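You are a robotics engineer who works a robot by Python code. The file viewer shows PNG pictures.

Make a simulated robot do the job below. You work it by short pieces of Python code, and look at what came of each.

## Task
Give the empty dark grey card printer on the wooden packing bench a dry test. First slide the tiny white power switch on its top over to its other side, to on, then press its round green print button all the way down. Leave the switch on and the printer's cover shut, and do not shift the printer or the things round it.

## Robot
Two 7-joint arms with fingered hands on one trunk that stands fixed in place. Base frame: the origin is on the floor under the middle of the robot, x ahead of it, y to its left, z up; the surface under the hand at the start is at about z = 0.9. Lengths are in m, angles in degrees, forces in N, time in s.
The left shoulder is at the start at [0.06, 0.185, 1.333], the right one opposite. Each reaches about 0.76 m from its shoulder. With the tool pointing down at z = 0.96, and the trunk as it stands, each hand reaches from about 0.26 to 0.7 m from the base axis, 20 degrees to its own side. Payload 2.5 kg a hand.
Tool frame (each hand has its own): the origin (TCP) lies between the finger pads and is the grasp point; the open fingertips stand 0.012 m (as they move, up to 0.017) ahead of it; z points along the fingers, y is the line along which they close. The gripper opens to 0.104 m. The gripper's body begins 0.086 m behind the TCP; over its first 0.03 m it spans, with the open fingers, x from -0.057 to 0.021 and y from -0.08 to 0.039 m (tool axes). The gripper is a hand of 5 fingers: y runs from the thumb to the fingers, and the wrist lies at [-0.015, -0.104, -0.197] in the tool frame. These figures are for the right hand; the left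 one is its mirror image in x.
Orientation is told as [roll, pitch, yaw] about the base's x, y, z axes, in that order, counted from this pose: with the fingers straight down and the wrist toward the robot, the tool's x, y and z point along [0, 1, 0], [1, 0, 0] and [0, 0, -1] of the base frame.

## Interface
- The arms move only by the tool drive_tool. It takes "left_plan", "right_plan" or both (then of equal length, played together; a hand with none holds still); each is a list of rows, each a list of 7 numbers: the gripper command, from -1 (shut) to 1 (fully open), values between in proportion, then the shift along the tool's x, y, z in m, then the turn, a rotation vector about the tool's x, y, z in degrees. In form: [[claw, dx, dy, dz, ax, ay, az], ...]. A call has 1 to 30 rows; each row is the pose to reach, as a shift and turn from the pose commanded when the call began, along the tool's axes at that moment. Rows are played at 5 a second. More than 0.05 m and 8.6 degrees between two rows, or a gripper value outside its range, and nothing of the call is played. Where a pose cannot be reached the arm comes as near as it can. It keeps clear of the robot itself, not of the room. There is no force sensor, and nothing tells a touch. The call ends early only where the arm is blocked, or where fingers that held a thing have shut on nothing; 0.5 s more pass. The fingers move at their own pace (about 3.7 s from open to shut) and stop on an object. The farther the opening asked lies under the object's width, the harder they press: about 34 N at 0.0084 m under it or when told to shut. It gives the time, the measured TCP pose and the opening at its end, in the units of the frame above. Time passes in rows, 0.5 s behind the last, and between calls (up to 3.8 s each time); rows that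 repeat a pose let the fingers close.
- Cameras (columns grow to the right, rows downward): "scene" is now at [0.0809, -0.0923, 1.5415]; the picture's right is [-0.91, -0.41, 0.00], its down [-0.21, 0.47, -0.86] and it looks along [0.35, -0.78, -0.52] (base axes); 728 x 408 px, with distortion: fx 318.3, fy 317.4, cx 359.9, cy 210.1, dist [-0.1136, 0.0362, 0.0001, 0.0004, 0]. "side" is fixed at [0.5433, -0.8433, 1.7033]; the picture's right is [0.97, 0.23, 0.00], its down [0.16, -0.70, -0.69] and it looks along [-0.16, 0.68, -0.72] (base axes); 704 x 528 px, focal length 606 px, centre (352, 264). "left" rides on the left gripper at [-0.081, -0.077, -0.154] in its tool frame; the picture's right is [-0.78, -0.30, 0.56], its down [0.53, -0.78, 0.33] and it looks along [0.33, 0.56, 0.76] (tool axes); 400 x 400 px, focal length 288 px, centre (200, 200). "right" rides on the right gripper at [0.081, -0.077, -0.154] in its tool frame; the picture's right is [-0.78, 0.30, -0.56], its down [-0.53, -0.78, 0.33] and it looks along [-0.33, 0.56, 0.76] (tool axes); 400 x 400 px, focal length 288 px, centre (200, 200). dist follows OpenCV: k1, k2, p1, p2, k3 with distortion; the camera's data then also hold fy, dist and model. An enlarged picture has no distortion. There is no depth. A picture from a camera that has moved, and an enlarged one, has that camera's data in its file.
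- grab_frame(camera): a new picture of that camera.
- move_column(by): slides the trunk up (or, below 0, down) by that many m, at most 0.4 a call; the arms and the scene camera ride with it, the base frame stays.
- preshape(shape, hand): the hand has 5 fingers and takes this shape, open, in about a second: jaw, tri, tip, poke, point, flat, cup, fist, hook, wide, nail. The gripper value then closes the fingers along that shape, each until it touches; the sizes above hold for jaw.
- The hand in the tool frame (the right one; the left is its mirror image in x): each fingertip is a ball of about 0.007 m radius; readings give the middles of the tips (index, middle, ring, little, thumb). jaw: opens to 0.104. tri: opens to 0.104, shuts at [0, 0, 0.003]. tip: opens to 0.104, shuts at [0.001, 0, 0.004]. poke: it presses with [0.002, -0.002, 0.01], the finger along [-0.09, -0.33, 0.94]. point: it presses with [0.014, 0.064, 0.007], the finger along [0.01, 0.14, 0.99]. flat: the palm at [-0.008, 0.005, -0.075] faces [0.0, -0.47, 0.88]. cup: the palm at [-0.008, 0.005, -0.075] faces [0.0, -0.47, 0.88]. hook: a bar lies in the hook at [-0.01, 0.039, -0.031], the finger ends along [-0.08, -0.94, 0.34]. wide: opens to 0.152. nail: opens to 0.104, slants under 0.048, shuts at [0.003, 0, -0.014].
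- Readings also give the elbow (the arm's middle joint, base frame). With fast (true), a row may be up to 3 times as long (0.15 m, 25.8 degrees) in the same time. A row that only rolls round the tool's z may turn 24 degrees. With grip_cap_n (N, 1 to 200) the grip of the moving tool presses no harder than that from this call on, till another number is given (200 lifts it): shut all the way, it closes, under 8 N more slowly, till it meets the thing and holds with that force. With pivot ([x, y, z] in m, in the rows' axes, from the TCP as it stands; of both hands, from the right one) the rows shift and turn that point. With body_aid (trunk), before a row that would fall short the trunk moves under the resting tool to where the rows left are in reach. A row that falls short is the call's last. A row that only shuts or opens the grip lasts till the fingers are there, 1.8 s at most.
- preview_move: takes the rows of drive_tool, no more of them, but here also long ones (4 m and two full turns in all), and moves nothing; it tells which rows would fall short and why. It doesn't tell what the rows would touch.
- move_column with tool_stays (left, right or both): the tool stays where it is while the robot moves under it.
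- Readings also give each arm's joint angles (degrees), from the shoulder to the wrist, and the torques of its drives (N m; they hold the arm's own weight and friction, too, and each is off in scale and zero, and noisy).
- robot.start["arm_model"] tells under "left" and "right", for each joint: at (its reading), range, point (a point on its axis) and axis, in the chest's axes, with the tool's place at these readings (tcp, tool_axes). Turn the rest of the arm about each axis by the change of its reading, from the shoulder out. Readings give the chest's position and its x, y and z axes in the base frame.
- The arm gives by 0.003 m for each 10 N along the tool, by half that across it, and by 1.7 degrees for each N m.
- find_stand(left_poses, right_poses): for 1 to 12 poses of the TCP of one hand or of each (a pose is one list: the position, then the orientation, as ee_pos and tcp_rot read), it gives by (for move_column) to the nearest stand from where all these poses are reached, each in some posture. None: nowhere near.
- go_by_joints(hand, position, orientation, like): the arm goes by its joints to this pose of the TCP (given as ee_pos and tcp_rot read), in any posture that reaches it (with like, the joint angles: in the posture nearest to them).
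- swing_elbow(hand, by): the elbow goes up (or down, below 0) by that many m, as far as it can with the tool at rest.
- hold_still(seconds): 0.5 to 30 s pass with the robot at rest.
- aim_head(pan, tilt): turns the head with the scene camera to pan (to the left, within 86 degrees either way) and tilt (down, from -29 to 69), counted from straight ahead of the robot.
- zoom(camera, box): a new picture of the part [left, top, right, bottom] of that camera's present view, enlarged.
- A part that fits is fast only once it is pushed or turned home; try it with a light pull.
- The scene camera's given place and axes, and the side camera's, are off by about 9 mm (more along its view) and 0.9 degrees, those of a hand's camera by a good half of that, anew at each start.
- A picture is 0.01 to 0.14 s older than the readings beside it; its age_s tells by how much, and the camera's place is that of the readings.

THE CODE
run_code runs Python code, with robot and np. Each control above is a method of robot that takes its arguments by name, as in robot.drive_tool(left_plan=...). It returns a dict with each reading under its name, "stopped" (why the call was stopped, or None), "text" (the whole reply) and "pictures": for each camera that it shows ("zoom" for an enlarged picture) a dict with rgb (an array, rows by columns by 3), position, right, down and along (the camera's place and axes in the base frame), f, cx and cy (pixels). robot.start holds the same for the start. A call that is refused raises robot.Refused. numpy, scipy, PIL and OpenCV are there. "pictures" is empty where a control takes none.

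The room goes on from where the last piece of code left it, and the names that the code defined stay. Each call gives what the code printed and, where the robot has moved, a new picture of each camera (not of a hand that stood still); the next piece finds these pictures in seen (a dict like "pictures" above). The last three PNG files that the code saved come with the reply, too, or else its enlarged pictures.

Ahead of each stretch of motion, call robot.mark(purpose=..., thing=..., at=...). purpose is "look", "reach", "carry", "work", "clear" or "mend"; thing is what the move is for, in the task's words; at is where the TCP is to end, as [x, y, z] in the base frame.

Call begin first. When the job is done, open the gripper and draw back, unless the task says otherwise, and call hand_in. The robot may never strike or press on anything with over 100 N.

Request:
begin()

```text
The code runs in /workdir/runs/start0.
time_s: 0.0
left_ee_pos: [0.5302, -0.0019, 1.2738]
left_tcp_rot: [0.0, 0.1, 0.0]
left_width: 0.1035
left_shape: jaw
left_fingertips: [[-0.0059, 0.0575, 0.0023], [0.011, 0.0583, 0.0043], [0.0281, 0.0587, 0.0], [0.0428, 0.057, -0.0193], [0.0003, -0.0594, 0.0021]]
left_joint angles: [78.5, 1.4, -40.9, 81.5, 28.9, -111.9, 44.0]
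left_joint torques: [9.06, -0.64, 3.5, 2.85, -0.58, 0.57, 0.14]
left_elbow: [0.3252, 0.1818, 1.2928]
right_ee_pos: [0.333, -0.413, 1.352]
right_tcp_rot: [0.0, 0.0, -0.1]
right_width: 0.1034
right_shape: jaw
right_fingertips: [[0.0063, 0.0573, 0.0024], [-0.0115, 0.0593, 0.0037], [-0.0282, 0.0593, 0.0], [-0.043, 0.0565, -0.0197], [0.0005, -0.0591, 0.0017]]
right_joint angles: [18.2, 88.0, 35.2, 101.4, 91.4, -106.5, 10.6]
right_joint torques: [3.32, 8.7, 3.11, 0.02, -0.16, 0.91, 0.12]
right_elbow: [0.075, -0.4559, 1.3411]
trunk travel left (down, up): [-0.728, 0.212]
chest position: [0.0002, 0.0008, 1.3325]
chest axes: [[1.0, 0.0, 0.0], [0.0, 1.0, 0.0], [0.0, 0.0, 1.0]]
head pan, tilt: [-66.1, 31.1]
at 0 s; pictures: scene, right, left, side
```

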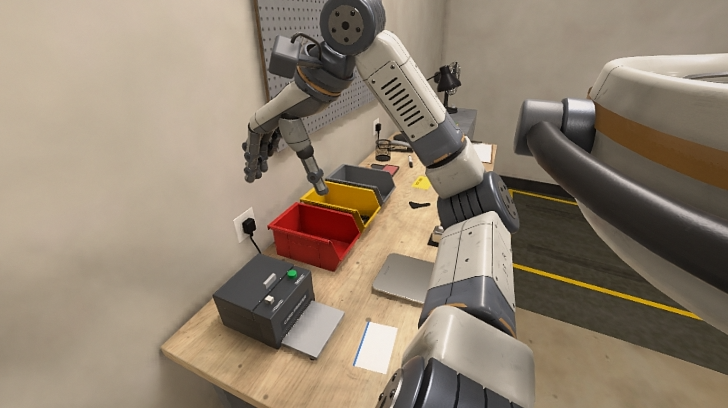

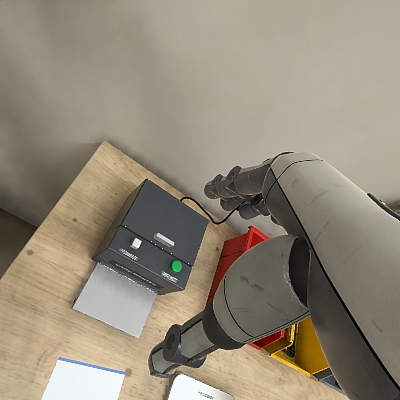

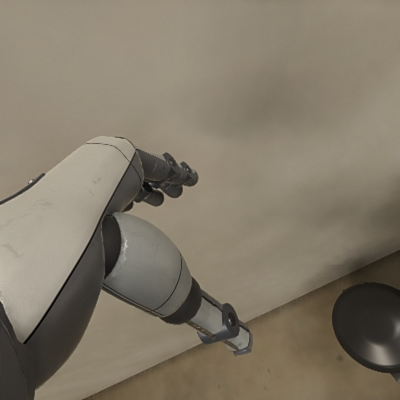

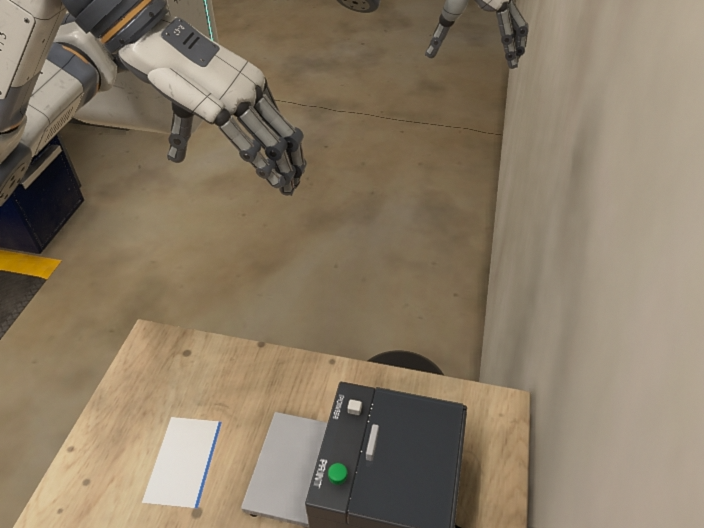

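```python
from PIL import Image
import json
S=robot.start
print(S.keys())
for k,p in S['pictures'].items():
    print(k,{a:(b if a!='rgb' else b.shape) for a,b in p.items()})
print(S['arm_model'])
Z={}
for c,b in [('side',[290,370,420,500]),('scene',[240,250,320,330]),('right',[105,210,195,300])]:
    r=robot.zoom(camera=c,box=b)
    p=r['pictures']['zoom'];Z[c]=p
    print(c,{a:(b if a!='rgb' else b.shape) for a,b in p.items()})
    Image.fromarray(p['rgb']).save(f'z_{c}.png')
```

```text
dict_keys(['stopped', 'text', 'time_s', 'left_ee_pos', 'left_tcp_rot', 'left_width', 'left_shape', 'left_fingertips', 'left_joint angles', 'left_joint torques', 'left_elbow', 'right_ee_pos', 'right_tcp_rot', 'right_width', 'right_shape', 'right_fingertips', 'right_joint angles', 'right_joint torques', 'right_elbow', 'trunk travel left (down, up)', 'chest position', 'chest axes', 'head pan, tilt', 'pictures', 'arm_model'])
scene {'position': array([ 0.0809, -0.0923,  1.5415]), 'right': array([-0.9143, -0.4051,  0.    ]), 'down': array([-0.2091,  0.4718, -0.8565]), 'along': array([ 0.3469, -0.7831, -0.5161]), 'f': 318.3, 'cx': 359.9, 'cy': 210.1, 'fy': 317.4, 'dist': array([-1.136e-01,  3.620e-02,  1.000e-04,  4.000e-04,  0.000e+00]), 'model': 'radial', 'age_s': 0.042, 'rgb': (408, 728, 3)}
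right {'position': array([ 0.2571, -0.3315,  1.5081]), 'right': array([ 0.2954, -0.776 ,  0.5573]), 'down': array([-0.7765, -0.5348, -0.3332]), 'along': array([ 0.5566, -0.3344, -0.7605]), 'f': 287.7, 'cx': 200.0, 'cy': 200.0, 'age_s': 0.04, 'rgb': (400, 400, 3)}
left {'position': array([ 0.4547, -0.0829,  1.4284]), 'right': array([-0.295 , -0.7759, -0.5575]), 'down': array([-0.7765,  0.5347, -0.3333]), 'along': array([ 0.5568,  0.3346, -0.7603]), 'f': 287.7, 'cx': 200.0, 'cy': 200.0, 'age_s': 0.034, 'rgb': (400, 400, 3)}
side {'position': array([ 0.5433, -0.8433,  1.7033]), 'right': array([0.9738, 0.2274, 0.    ]), 'down': array([ 0.1637, -0.7012, -0.6939]), 'along': array([-0.1578,  0.6757, -0.7201]), 'f': 606.0, 'cx': 352.0, 'cy': 264.0, 'age_s': 0.032, 'rgb': (528, 704, 3)}
{'left': {'at': [78.52, 1.4, -40.95, 81.53, 28.89, -111.92, 44.0], 'range': [[-66.0, 170.0], [-23.0, 147.0], [-147.0, 147.0], [2.0, 144.0], [-164.0, 164.0], [-115.0, 115.0], [-172.0, 172.0]], 'point': [[0.06, 0.1262, 0.0], [0.06, 0.185, 0.0], [0.1393, 0.187, -0.0161], [0.3278, 0.1785, -0.039], [0.3724, 0.1273, 0.0131], [0.4269, 0.0133, 0.1368], [0.46, 0.0133, 0.0929]], 'axis': [[0.0, -1.0, 0.0], [0.199, 0.0, 0.98], [-0.9797, -0.0244, 0.199], [-0.1124, -0.7551, -0.6459], [-0.3084, 0.6444, -0.6997], [-0.5548, -0.7194, -0.418], [-0.6018, 0.0, 0.7987]], 'slides': [False, False, False, False, False, False, False], 'tcp': [0.5313, -0.0017, -0.0604], 'tool_axes': [[0.0, 1.0, 0.0], [1.0, 0.0, 0.0], [0.0, 0.0, -1.0]]}, 'right': {'at': [18.24, 87.98, 35.23, 101.37, 91.37, -106.52, 10.65], 'range': [[-66.0, 170.0], [-23.0, 147.0], [-147.0, 147.0], [2.0, 144.0], [-164.0, 164.0], [-115.0, 115.0], [-172.0, 172.0]], 'point': [[0.06, -0.1262, 0.0], [0.06, -0.185, 0.0], [0.0609, -0.266, -0.0027], [0.0749, -0.4553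, 0.007], [0.1258, -0.4602, 0.0756], [0.2286, -0.4289, 0.216], [0.2617, -0.4289, 0.1721]], 'axis': [[0.0, -1.0, 0.0], [-0.9498, 0.0, -0.3129], [0.011, -0.9994, -0.0335], [-0.8034, -0.0288, 0.5947], [0.5815, 0.1771, 0.7941], [0.1473, -0.9828, 0.1113], [0.6017, -0.0003, -0.7987]], 'slides': [False, False, False, False, False, False, False], 'tcp': [0.333, -0.414, 0.0187], 'tool_axes': [[0.0003, 1.0, -0.0001], [1.0, -0.0003, -0.0001], [-0.0001, -0.0001, -1.0]]}}
side {'position': array([ 0.5433, -0.8433,  1.7033]), 'right': array([0.9738, 0.2274, 0.    ]), 'down': array([ 0.1637, -0.7012, -0.6939]), 'along': array([-0.1578,  0.6757, -0.7201]), 'f': 2461.3, 'cx': 339.8, 'cy': -430.5, 'age_s': 0.032, 'rgb': (528, 704, 3)}
scene {'position': array([ 0.0809, -0.0923,  1.5415]), 'right': array([-0.9143, -0.4051,  0.    ]), 'down': array([-0.2091,  0.4718, -0.8565]), 'along': array([ 0.3469, -0.7831, -0.5161]), 'f': 1548.8, 'cx': 762.6, 'cy': -195.4, 'age_s': 0.042, 'rgb': (409, 728, 3)}
right {'position': array([ 0.2571, -0.3315,  1.5081]), 'right': array([ 0.2954, -0.776 ,  0.5573]), 'down': array([-0.7765, -0.5348, -0.3332]), 'along': array([ 0.5566, -0.3344, -0.7605]), 'f': 1278.7, 'cx': 422.2, 'cy': -44.4, 'age_s': 0.04, 'rgb': (400, 400, 3)}
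at 0 s; pictures: z_side.png, z_scene.png, z_right.png
```

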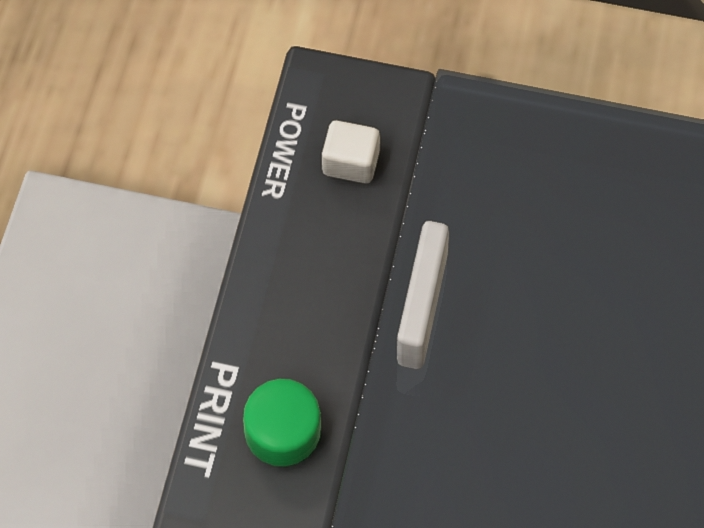

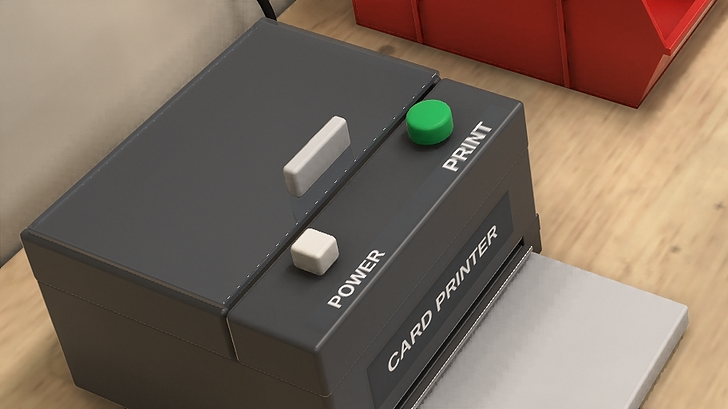

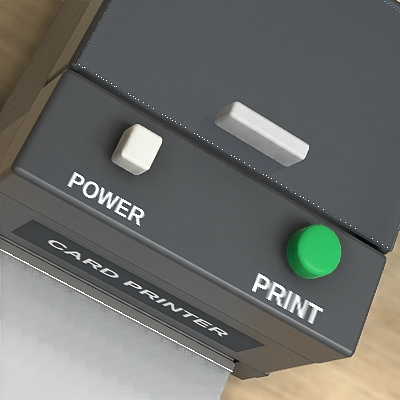

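```python
def ray(p,uv):
    d=p['along']+p['right']*(uv[0]-p['cx'])/p['f']+p['down']*(uv[1]-p['cy'])/p.get('fy',p['f'])
    return np.array(p['position']),d/np.linalg.norm(d)
def tri(obs):
    A=np.zeros((3,3));b=np.zeros(3);R=[]
    for p,uv in obs:
        o,d=ray(p,uv);M=np.eye(3)-np.outer(d,d);A+=M;b+=M@o;R.append((o,M))
    x=np.linalg.solve(A,b)
    return x,[round(float(np.linalg.norm(M@(x-o))),4) for o,M in R]
def proj(p,x):
    v=np.array(x)-p['position'];z=v@p['along']
    return np.array([p['cx']+p['f']*(v@p['right'])/z,p['cy']+p.get('fy',p['f'])*(v@p['down'])/z])
def onz(p,uv,z):
    o,d=ray(p,uv);return o+d*(z-o[2])/d[2]
np.set_printoptions(precision=4,suppress=True)
pts={'sw':[(352,142),(316,243),(142,143)],'btn':[(282,415),(430,115),(316,245)],
'cornerFL':[(291,47),(318,351),(13,168)],'seamL':[(436,72),(227,311),(69,68)],'POWER':[(283,150),(357,279),(106,199)],'PRINT':[(212,419),(467,147),(287,299)],'handle':[(424,283),(317,143),(268,123)]}
for k,v in pts.items():
    obs=list(zip([Z['side'],Z['scene'],Z['right']],v))
    print(k,*tri(obs), tri(obs[:2])[0],tri(obs[1:])[0],tri(obs[::2])[0])
for c,b in [('side',[325,380,385,440]),('scene',[255,285,285,315]),('right',[115,228,155,268])]:
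    r=robot.zoom(camera=c,box=b)
    p=r['pictures']['zoom'];Z[c+'2']=p
    Image.fromarray(p['rgb']).save(f'z_{c}.png')
```

```text
sw [ 0.4534 -0.4532  1.0298] [0.003, 0.0013, 0.0037] [ 0.4544 -0.4514  1.0294] [ 0.4553 -0.4566  1.024 ] [ 0.4533 -0.4541  1.0319]
btn [ 0.4539 -0.5421  1.0283] [0.0022, 0.0015, 0.0036] [ 0.4554 -0.541   1.0283] [ 0.4531 -0.5428  1.028 ] [ 0.4533 -0.5426  1.0287]
cornerFL [ 0.4246 -0.4152  1.016 ] [0.0027, 0.0014, 0.0039] [ 0.4258 -0.4134  1.0158] [ 0.4255 -0.4175  1.0116] [ 0.4242 -0.4162  1.0179]
seamL [ 0.4721 -0.4153  1.0175] [0.0036, 0.0012, 0.0046] [ 0.4736 -0.4134  1.0176] [ 0.4727 -0.4176  1.0134] [ 0.4716 -0.4161  1.019 ]
POWER [ 0.4316 -0.453   1.0171] [0.0024, 0.0022, 0.0045] [ 0.4331 -0.4511  1.0168] [ 0.4326 -0.4554  1.013 ] [ 0.4309 -0.4542  1.0189]
PRINT [ 0.4327 -0.5425  1.0161] [0.0023, 0.0031, 0.0053] [ 0.4348 -0.5408  1.0157] [ 0.4323 -0.5438  1.0149] [ 0.4316 -0.5436  1.0172]
handle [ 0.4859 -0.4976  1.0369] [0.0023, 0.0008, 0.0028] [ 0.4868 -0.4964  1.0367] [ 0.4869 -0.4999  1.0336] [ 0.4857 -0.4981  1.038 ]
at 0 s; pictures: z_side.png, z_scene.png, z_right.png
```

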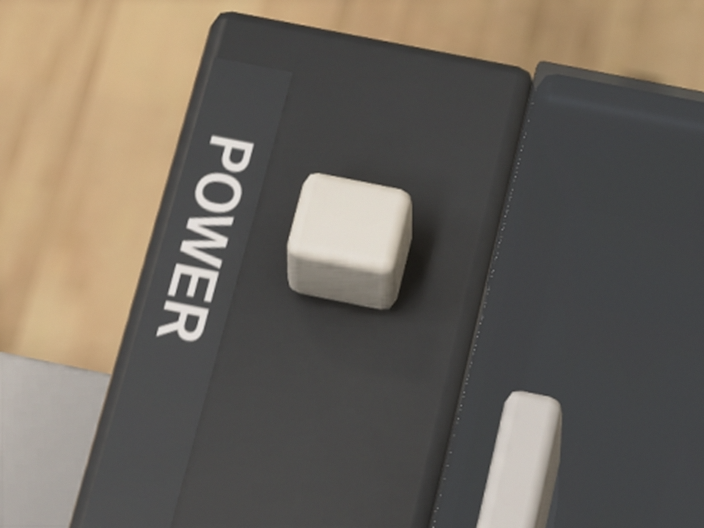

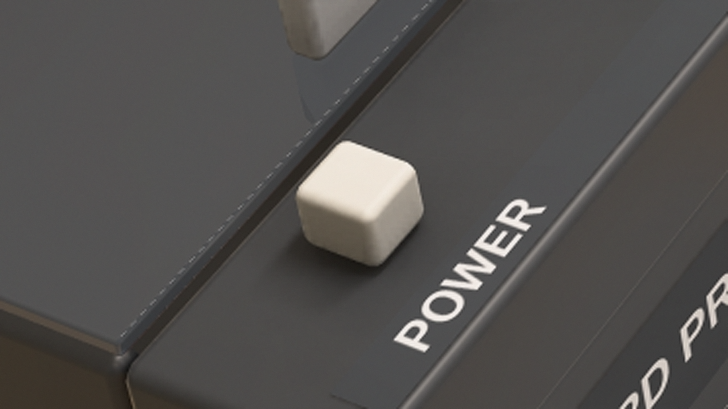

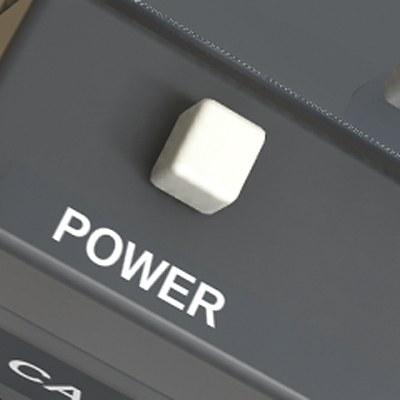

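```python
import cv2
def rect(p,z,xr,yr,s=0.0002):
    xs=np.arange(xr[1],xr[0],-s);ys=np.arange(yr[1],yr[0],-s)
    X,Y=np.meshgrid(xs,ys,indexing='ij')
    v=np.stack([X,Y,np.full_like(X,z)],-1)-p['position']
    zz=v@p['along'];u=p['cx']+p['f']*(v@p['right'])/zz;w=p['cy']+p['f']*(v@p['down'])/zz
    return cv2.remap(p['rgb'],u.astype('f4'),w.astype('f4'),cv2.INTER_CUBIC)
ims=[rect(Z[c],1.017,(0.41,0.50),(-0.6,-0.40)) for c in ['side','scene','right']]
im=np.vstack(ims)
Image.fromarray(im).save('r.png')
Image.fromarray(np.clip((im.astype(float)-40)*4,0,255).astype('u1')).save('r2.png')
r=robot.zoom(camera='scene',box=[200,240,360,370]);Image.fromarray(r['pictures']['zoom']['rgb']).save('r3.png');Z['scene3']=r['pictures']['zoom']
```

```text
at 0 s; pictures: r.png, r2.png, r3.png
```

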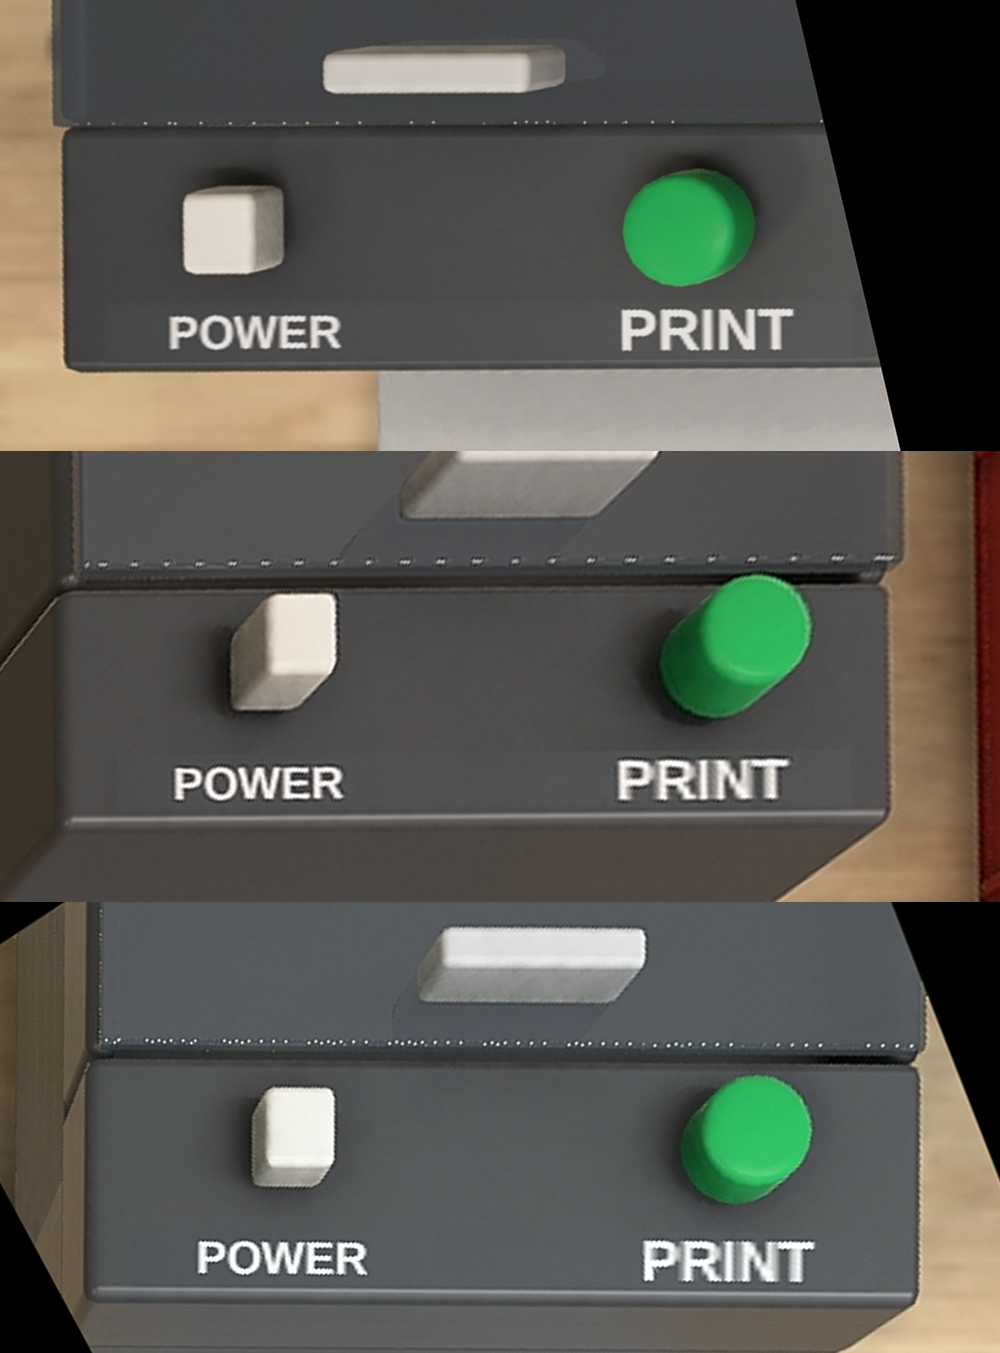

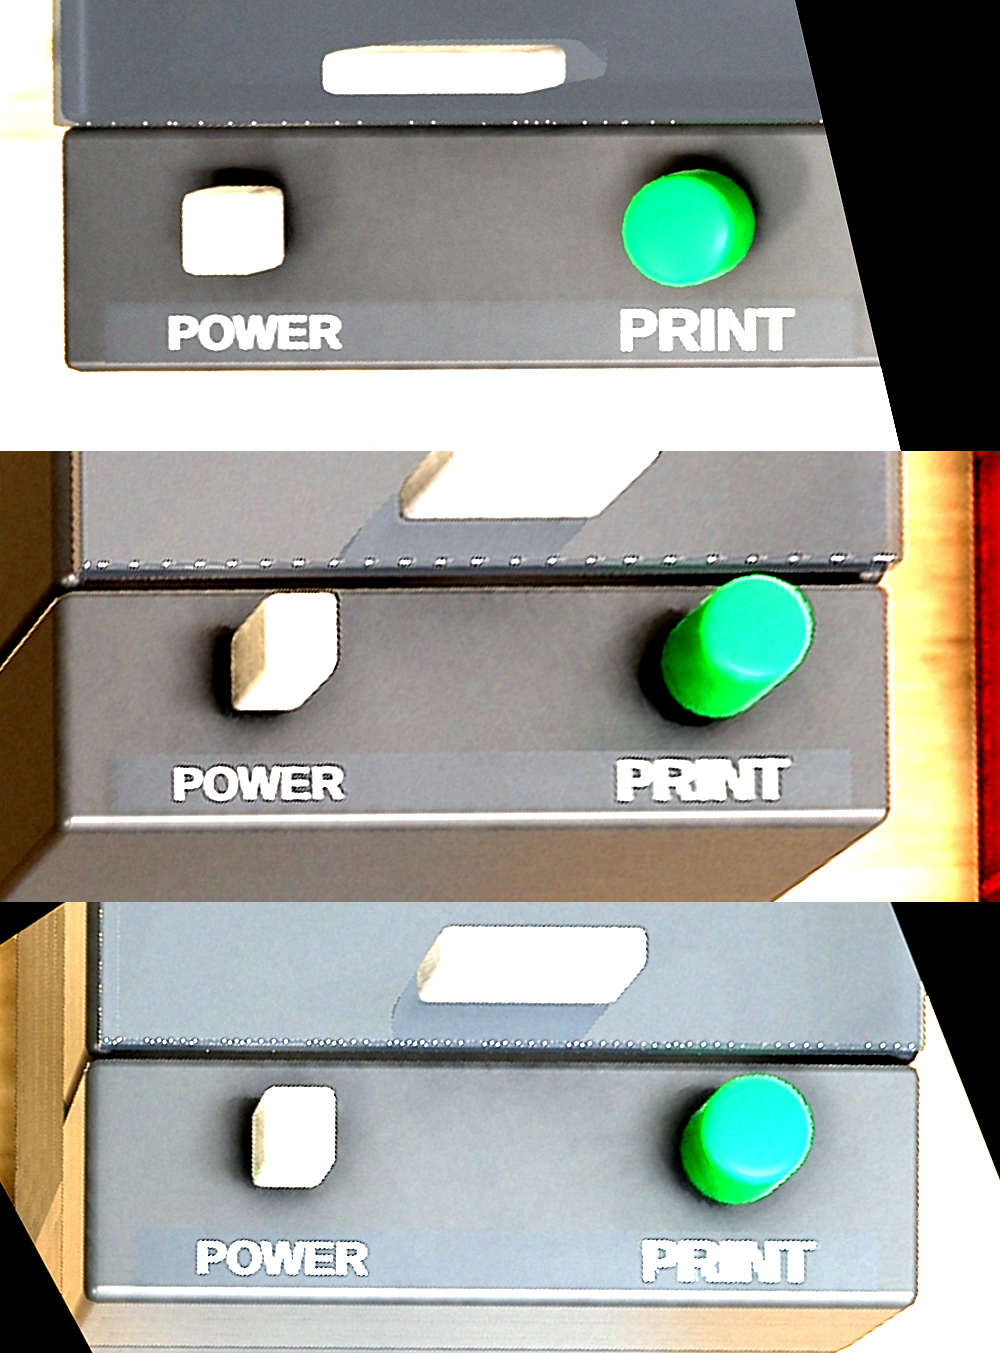

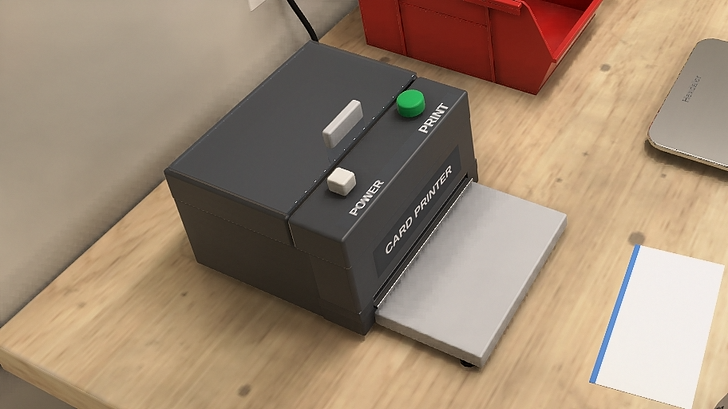

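```python
robot.mark(purpose='reach',thing='white power switch',at=[0.453,-0.433,1.07])
r=robot.preshape(shape='poke',hand='right')
print(r['text'])
for c,b in [('side',[120,20,360,200]),('scene',[220,90,360,210])]:
    q=robot.zoom(camera=c,box=b)
    p=q['pictures']['zoom'];Z[c+'h']=p
    Image.fromarray(p['rgb']).save(f'z_{c}.png')
```

```text
time_s: 1.6
left_ee_pos: [0.5301, -0.0019, 1.2738]
left_tcp_rot: [0.0, 0.1, 0.0]
left_width: 0.1035
left_shape: jaw
left_fingertips: [[-0.0059, 0.0575, 0.0023], [0.011, 0.0583, 0.0043], [0.0281, 0.0587, 0.0], [0.0428, 0.057, -0.0193], [0.0003, -0.0594, 0.0021]]
left_joint angles: [78.5, 1.4, -40.9, 81.5, 28.9, -111.9, 44.0]
left_joint torques: [8.94, -0.73, 3.32, 2.87, -0.58, 0.52, 0.16]
left_elbow: [0.3252, 0.1818, 1.2928]
right_ee_pos: [0.3329, -0.4131, 1.352]
right_tcp_rot: [0.0, 0.0, -0.1]
right_width: 0.0
right_shape: poke
right_fingertips: [[0.0013, 0.0084, 0.0051], [-0.0093, -0.0035, -0.0456], [-0.0249, -0.0061, -0.0505], [-0.0378, -0.0088, -0.0577], [0.0101, 0.0011, -0.0369]]
right_joint angles: [18.2, 88.0, 35.3, 101.4, 91.4, -106.5, 10.7]
right_joint torques: [3.68, 8.56, 3.12, -0.08, -0.17, 0.81, 0.09]
right_elbow: [0.075, -0.4559, 1.3411]
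trunk travel left (down, up): [-0.728, 0.212]
chest position: [0.0001, 0.0008, 1.3325]
chest axes: [[1.0, 0.0, 0.0001], [0.0, 1.0, 0.0], [-0.0001, 0.0, 1.0]]
head pan, tilt: [-66.1, 31.1]
at 2 s; pictures: scene, right, side, z_side.png, z_scene.png
```

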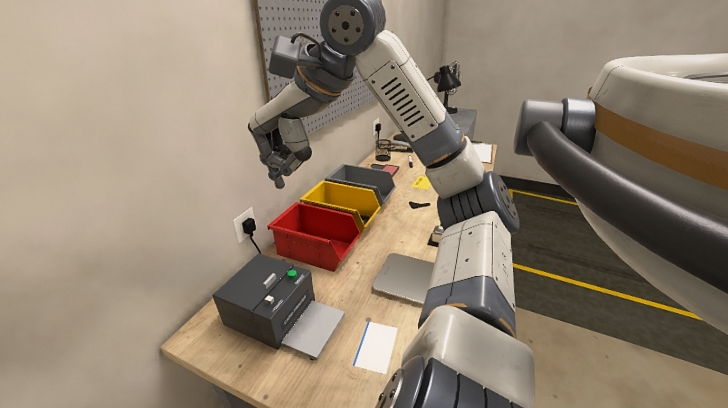

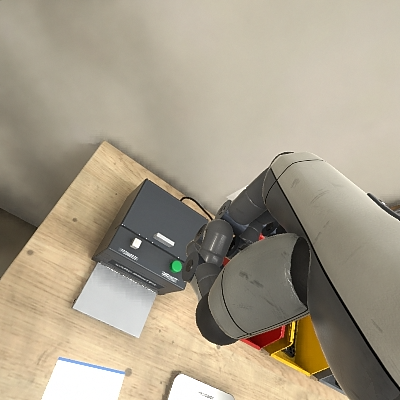

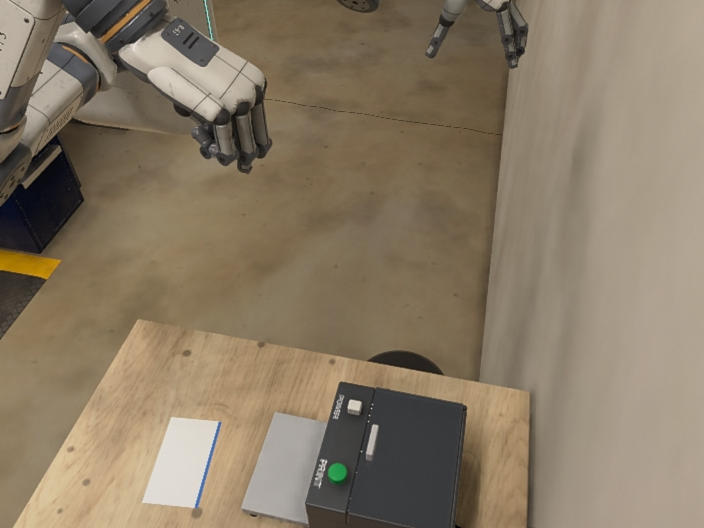

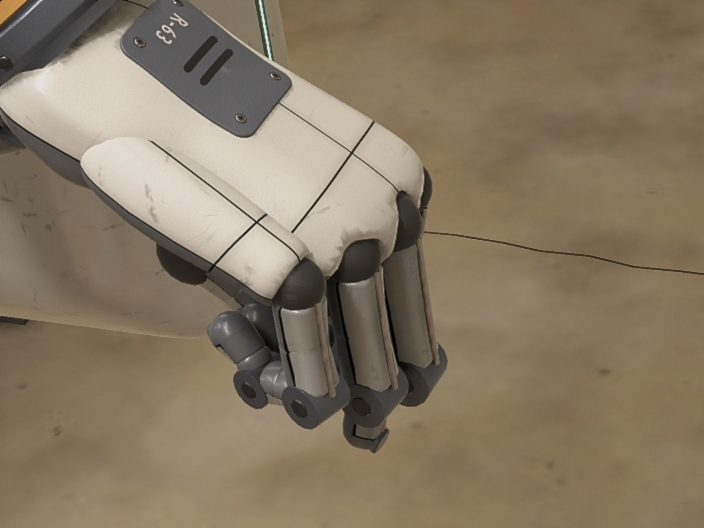

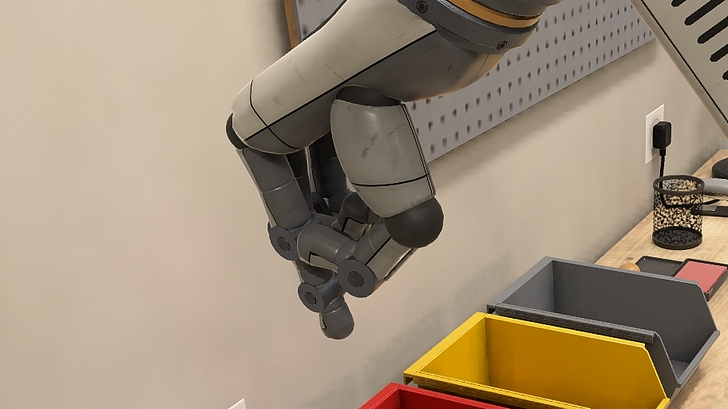

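```python
from scipy.spatial.transform import Rotation as Rot, Slerp
R0=np.array([[0,1,0],[1,0,0],[0,0,-1.]]).T
def Rm(rpy): return Rot.from_euler('xyz',rpy,degrees=True).as_matrix()@R0
q=robot.grab_frame(camera='right');print(q['text'])
last=r
def tipw(r,i=0): return np.array(r['right_ee_pos'])+Rm(r['right_tcp_rot'])@np.array(r['right_fingertips'][i])
for c,b in [('side',[215,140,275,185]),('scene',[262,165,298,195]),('right',[170,215,260,305])]:
    p=robot.zoom(camera=c,box=b)['pictures']['zoom'];Z[c+'t']=p
    im=p['rgb'].copy()
    for t,col in [(np.array(r['right_fingertips'][0]),(255,0,0)),(np.array([0.0026,0.0003,0.0034]),(0,255,0))]:
        w=np.array(r['right_ee_pos'])+Rm(r['right_tcp_rot'])@t
        u=proj(p,w);rad=p['f']*0.007/((w-p['position'])@p['along'])
        print(c,u,rad)
        cv2.circle(im,tuple(int(round(a)) for a in u),int(rad),col,1)
    Image.fromarray(im).save(f'z_{c}.png')
```

```text
taken
side [399.0443 372.297 ] 85.80550178091616
side [308.1559 332.1154] 85.66644272266656
scene [394.5468 241.0118] 67.32946020327128
scene [450.0564 245.3356] 68.05730744679218
right [115.7358 136.7272] 45.56351653304214
right [ 98.6042 177.1384] 47.05833924690524
at 2 s; pictures: z_side.png, z_scene.png, z_right.png
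```

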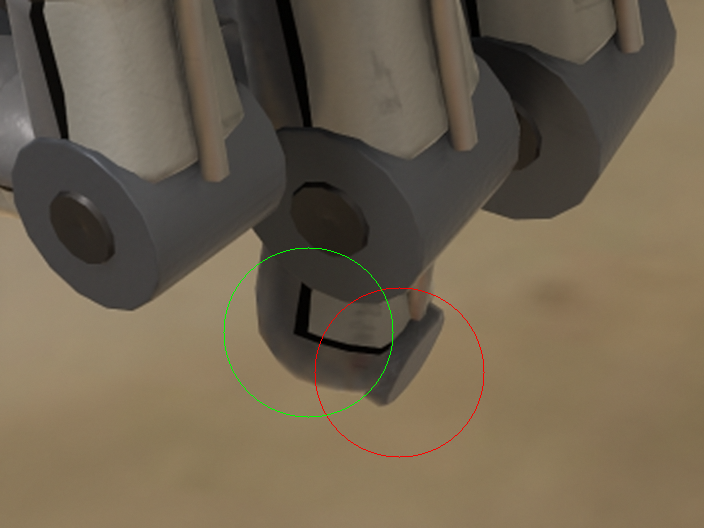

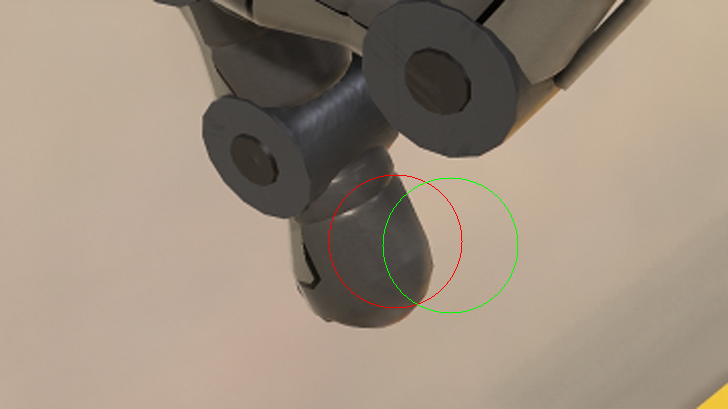

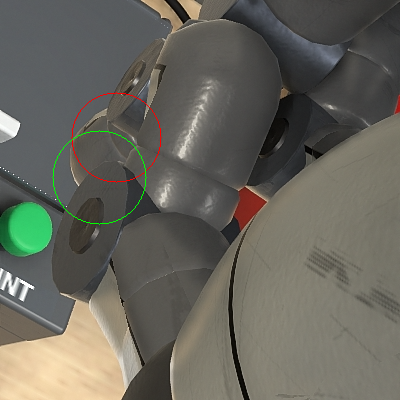

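```python
cmdP=np.array([0.333,-0.413,1.352]);cmdR=Rm([0,0,-0.1])
TIP=np.array([0.0026,0.0003,0.0034])
def rows(poses,g=-1):
    out=[]
    for P,R in poses:
        out.append([g,*map(float,cmdR.T@(P-cmdP)),*map(float,Rot.from_matrix(cmdR.T@R).as_rotvec(degrees=True))])
    return out
def seg(P0,Ra,P1,Rb,n,ease=True):
    sl=Slerp([0,1],Rot.from_matrix([Ra,Rb]));o=[]
    for i in range(1,n+1):
        t=i/n
        if ease:t=0.5-0.5*np.cos(np.pi*t)
        o.append((P0+(P1-P0)*t,sl(t).as_matrix()))
    return o
sc=S['pictures']['scene']['position']
for rpy in [[-5,-15,0],[-5,-15,10],[-5,-15,20],[0,-15,10],[0,-15,0],[0,-15,-20]]:
    R=Rm(rpy);tip=np.array([0.453,-0.432,1.026]);P=tip-R@TIP
    d=sc-np.array([0.453,-0.445,1.025]);d/=np.linalg.norm(d)
    dist=lambda t:np.linalg.norm(np.cross(P+R@np.array(t)-np.array([0.453,-0.445,1.025]),d))
    print(rpy,'cam',dist([0.081,-0.077,-0.154]),'thumb',dist([0.01,-0.045,-0.05]),'knuckle',P+R@np.array([-0.011,0.03,-0.012]))
    print(robot.preview_move(right_plan=rows(seg(cmdP,cmdR,P,R,12)))['text'])
```

```text
[-5, -15, 0] cam 0.02106393910800473 thumb 0.025244902599377225 knuckle [ 0.4774 -0.4442  1.0497]
every row is in reach
right fingertips at the last pose, as now bent (base frame): [[0.461, -0.434, 1.026], [0.436, -0.44, 1.072], [0.432, -0.456, 1.079], [0.428, -0.468, 1.085], [0.443, -0.422, 1.064]]
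[-5, -15, 10] cam 0.032519426148815235 thumb 0.030905069430049927 knuckle [ 0.4792 -0.4398  1.0497]
every row is in reach
right fingertips at the last pose, as now bent (base frame): [[0.461, -0.432, 1.026], [0.438, -0.443, 1.072], [0.437, -0.459, 1.079], [0.434, -0.472, 1.085], [0.442, -0.424, 1.064]]
[-5, -15, 20] cam 0.05245904207176006 thumb 0.03672385007286134 knuckle [ 0.4801 -0.4351  1.0497]
every row is in reach
right fingertips at the last pose, as now bent (base frame): [[0.461, -0.431, 1.026], [0.44, -0.446, 1.072], [0.441, -0.461, 1.079], [0.441, -0.475, 1.085], [0.44, -0.426, 1.064]]
[0, -15, 10] cam 0.03712660947059488 thumb 0.03299462505807717 knuckle [ 0.4797 -0.4411  1.0486]
every row is in reach
right fingertips at the last pose, as now bent (base frame): [[0.461, -0.432, 1.026], [0.439, -0.447, 1.072], [0.438, -0.464, 1.077], [0.436, -0.477, 1.082], [0.442, -0.427, 1.065]]
[0, -15, 0] cam 0.01666038733249683 thumb 0.027067042825728943 knuckle [ 0.4777 -0.4456  1.0486]
every row is in reach
right fingertips at the last pose, as now bent (base frame): [[0.461, -0.433, 1.026], [0.436, -0.444, 1.072], [0.433, -0.46, 1.077], [0.429, -0.473, 1.082], [0.443, -0.425, 1.065]]
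[0, -15, -20] cam 0.03675767352565434 thumb 0.018404748915222077 knuckle [ 0.4716 -0.4532  1.0486]
every row is in reach
right fingertips at the last pose, as now bent (base frame): [[0.46, -0.436, 1.026], [0.433, -0.438, 1.072], [0.425, -0.452, 1.077], [0.416, -0.463, 1.082], [0.446, -0.422, 1.065]]
at 2 s; pictures: scene, side
```

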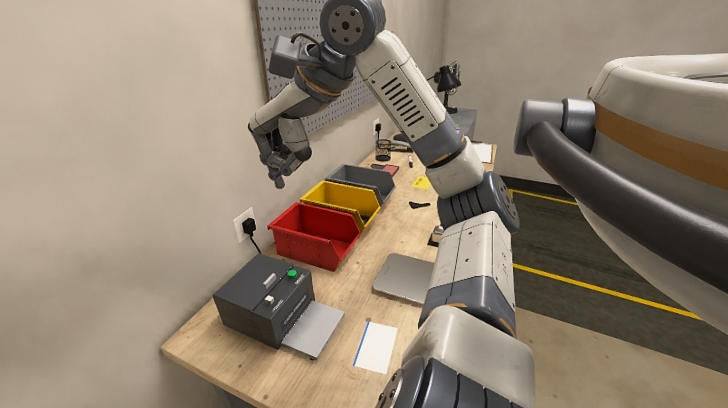

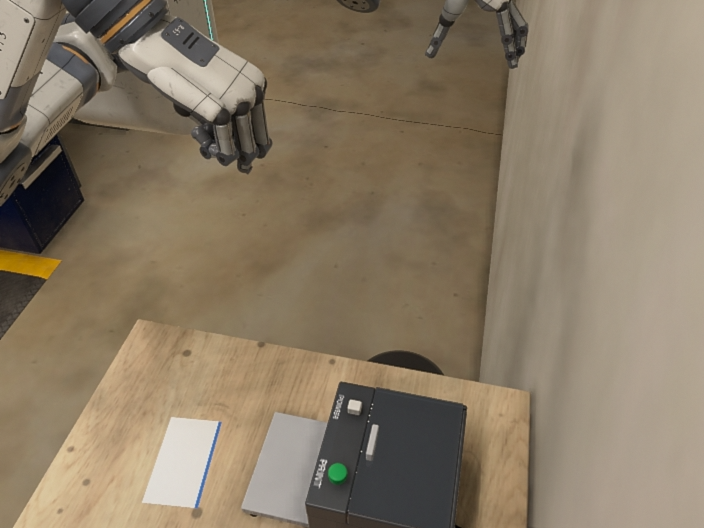

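```python
def play(poses,g=-1,**k):
    global cmdP,cmdR,last
    r=robot.drive_tool(right_plan=rows(poses,g),**k)
    cmdP,cmdR=poses[-1][0].copy(),poses[-1][1].copy();last=r
    print('stopped',r['stopped'],'t',r['time_s'],'cmd',cmdP,'pos',r['right_ee_pos'],r['right_tcp_rot'],'tip',r['right_fingertips'][0],tipw(r))
    print(r['right_joint angles'],r['right_joint torques'],r['chest position'])
    return r
def shots(c0,half=(0.05,0.05),cams=('side','scene','right'),tag='n',draw=True):
    for c in cams:
        p=robot.grab_frame(camera=c)['pictures'][c]
        v=np.array(c0)-p['position'];z=v@p['along']
        xy=np.array([v@p['right'],v@p['down']])/z
        if 'dist' in p:
            r2=xy@xy;xy=xy*(1+p['dist'][0]*r2+p['dist'][1]*r2*r2)
        u=xy*p['f']+[p['cx'],p['cy']];h=np.array(half)*p['f']/z
        H,W=p['rgb'].shape[:2]
        b=[int(max(0,u[0]-h[0])),int(max(0,u[1]-h[1])),int(min(W,u[0]+h[0])),int(min(H,u[1]+h[1]))]
        p=robot.zoom(camera=c,box=b)['pictures']['zoom'];Z[c+tag]=p
        im=p['rgb'].copy()
        if draw:
            w=tipw(last);uu=proj(p,w);rad=p['f']*0.007/((w-p['position'])@p['along'])
            cv2.circle(im,tuple(int(round(a)) for a in uu),int(rad),(255,0,0),1)
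            print(c,b,'tip px',uu,rad)
        Image.fromarray(im).save(f'z_{c}.png')
RW=Rm([-3,-15,20])
P=np.array([0.453,-0.430,1.055])-RW@TIP
robot.mark(purpose='reach',thing='white power switch',at=P.tolist())
r=play(seg(cmdP,cmdR,P,RW,13))
shots([0.453,-0.45,1.035])
```

```text
stopped None t 4.7 cmd [ 0.4527 -0.4327  1.0583] pos [0.4533, -0.434, 1.0574] [-3.1, -15.0, 19.9] tip [0.0019, -0.0014, 0.0029] [ 0.4522 -0.4326  1.0541]
[3.9, 43.2, 29.0, 87.4, 70.6, -70.4, -44.5] [5.33, 8.07, 2.66, 3.84, 0.52, 0.88, 0.18] [0.0002, 0.0008, 1.3326]
side [313, 362, 392, 441] tip px [373.533  131.8367] 37.33598133805189
scene [245, 273, 292, 321] tip px [317.0308 198.2253] 27.774236808356225
right [122, 215, 264, 357] tip px [202.4417 123.5582] 30.010293993200552
at 5 s; pictures: scene, right, side, z_side.png, z_scene.png, z_right.png
```

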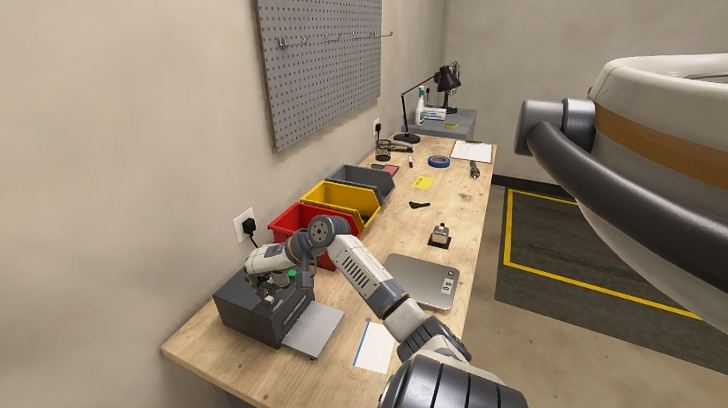

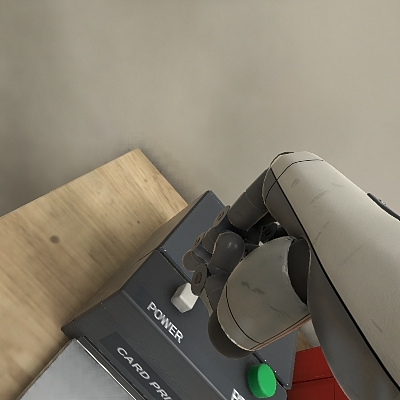

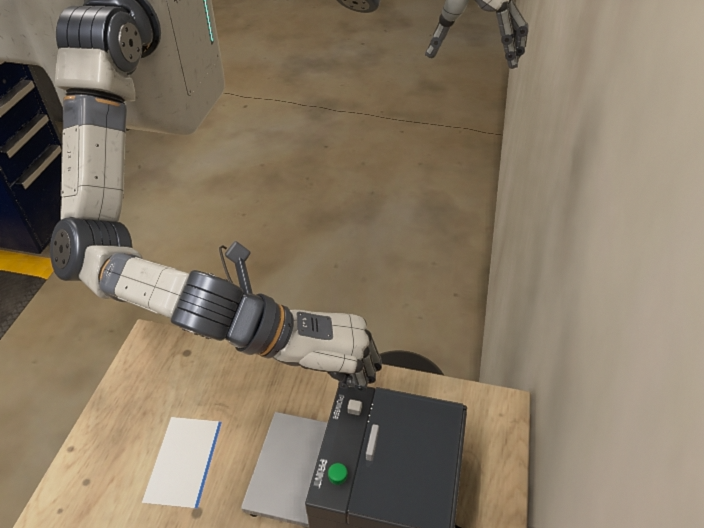

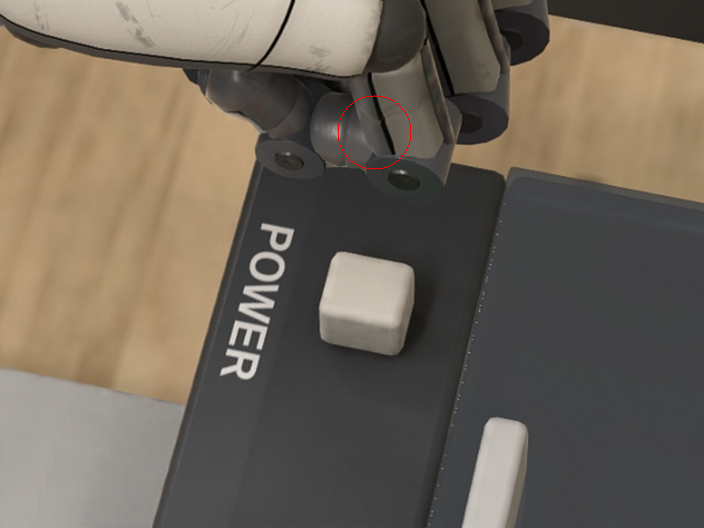

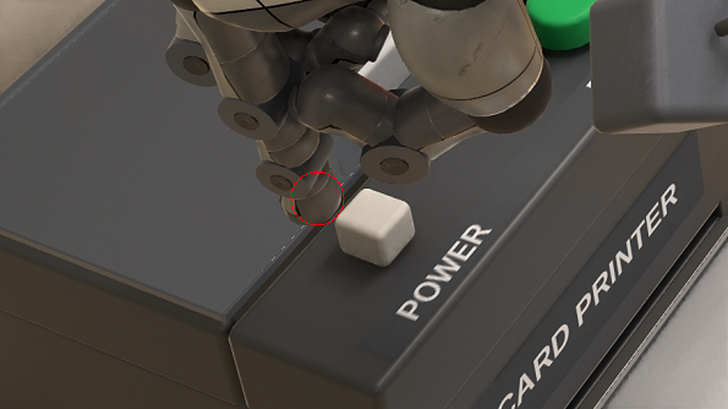

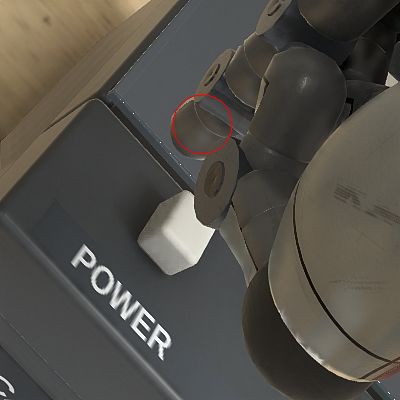

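```python
p=robot.zoom(camera='right',box=[110,220,290,400])['pictures']['zoom'];Z['right3']=p
Image.fromarray(p['rgb']).resize((1000,1000),Image.BICUBIC).save('a.png')
ims=[rect(Z[c],1.017,(0.42,0.48),(-0.58,-0.40)) for c in ['side','scene','right','right3']]
Image.fromarray(np.vstack(ims)).save('r.png')
```

```text
at 5 s; pictures: a.png, r.png
```

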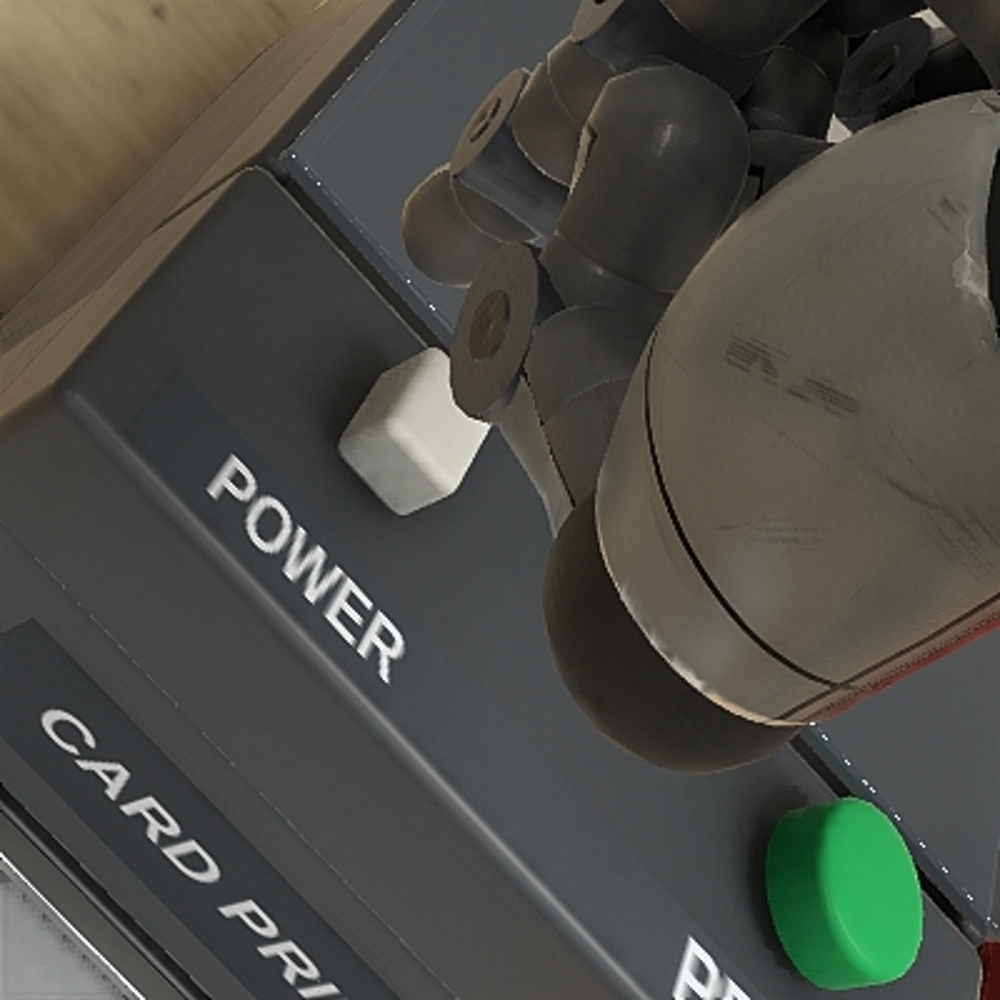

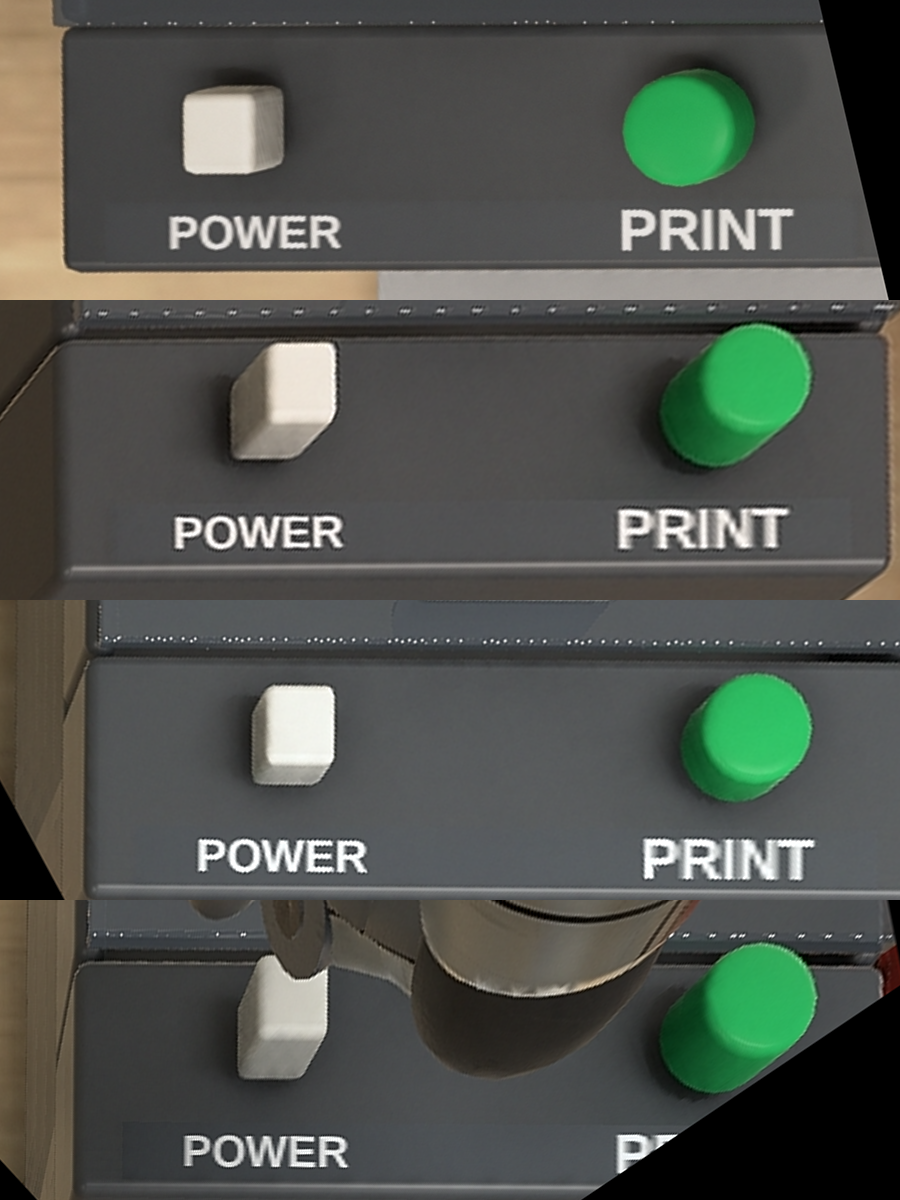

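```python
from scipy.optimize import least_squares
F={'side':dict(Pbl=(170,249),Rbr=(341,249),Ptl=(622,210),Ttr=(793,209),btn=(679,130),sw=(217,132)),
'scene':dict(Pbl=(175,249),Rbr=(343,249),Ptl=(619,210),Ttr=(789,209),btn=(755,77),sw=(302,84)),
'right':dict(Pbl=(199,272),Rbr=(367,273),Ptl=(644,239),Ttr=(814,240),btn=(757,128),sw=(301,127)),
'right3':dict(Pbl=(184,267),Rbr=(348,267),Ptl=(617,235),btn=(762,97),sw=(292,96))}
names=list(F['side'])
ci=lambda k:0 if k.startswith('side') else 1 if k.startswith('scene') else 2
def corr(p,e):
    M=np.array([p['right'],p['down'],p['along']]).T
    q=dict(p);q['position']=p['position']+M@e[:3]
    M2=M@Rot.from_rotvec(e[3:]).as_matrix();q['right'],q['down'],q['along']=M2.T
    return q
obs=[]
for k,d in F.items():
    for n,(c,rw) in d.items():
        obs.append((k,n,proj(Z[k],[0.48-rw*0.0002,-0.40-c*0.0002,1.017])))
t0=np.array([0.3329,-0.4131,1.352])+Rm([0,0,-0.1])@np.array([0.0013,0.0084,0.0051]);t1=tipw(last)
tobs=[('sidet',t0,(343,305)),('scenet',t0,(366,260)),('scenen',t1,(313,197)),('right3',t1,(461/2.5,225/2.5))]
def res(x):
    E=x[:18].reshape(3,6);X=dict(zip(names,x[18:].reshape(-1,3)));o=[]
    for k,n,uv in obs:
        p=corr(Z[k],E[ci(k)]);z=(X[n]-p['position'])@p['along'];o+=list((proj(p,X[n])-uv)*z/p['f']/0.0004)
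    for k,t,uv in tobs:
        p=corr(Z[k],E[ci(k)]);z=(t-p['position'])@p['along'];o+=list((proj(p,t)-uv)*z/p['f']/0.001)
    for i,s in enumerate([1,1,0.55]):
        o+=list(E[i]/(s*np.array([0.005,0.005,0.008,0.009,0.009,0.009])))
    zs=np.array([X[n][2] for n in names[:4]]);o+=list((zs-zs.mean())/0.0002)
    return np.array(o)
x0=np.r_[np.zeros(18),np.tile([0.44,-0.49,1.02],6)]
sol=least_squares(res,x0,x_scale=0.01);E=sol.x[:18].reshape(3,6);X=dict(zip(names,sol.x[18:].reshape(-1,3)))
print(E,X,sol.cost);print(np.sqrt(np.diag(np.linalg.inv(sol.jac.T@sol.jac)))[18:].reshape(-1,3))
```

```text
[[ 0.0027  0.0029  0.0042 -0.005  -0.0009  0.0108]
 [ 0.0023 -0.002  -0.0067 -0.0035  0.0038  0.008 ]
 [ 0.0014  0.0001 -0.002   0.0104 -0.0038  0.0015]] {'Pbl': array([ 0.4313, -0.4375,  1.0122]), 'Rbr': array([ 0.4311, -0.4716,  1.0122]), 'Ptl': array([ 0.4383, -0.5275,  1.0122]), 'Ttr': array([ 0.4382, -0.5618,  1.0122]), 'btn': array([ 0.4559, -0.5446,  1.0248]), 'sw': array([ 0.4559, -0.4547,  1.0247])} 7.570947096466314
[[0.0014 0.001  0.0017]
 [0.0014 0.0011 0.0017]
 [0.0014 0.0013 0.0017]
 [0.0014 0.0014 0.0017]
 [0.0014 0.0014 0.0017]
 [0.0014 0.001  0.0016]]
at 5 s; pictures: none, as the robot has not moved
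```

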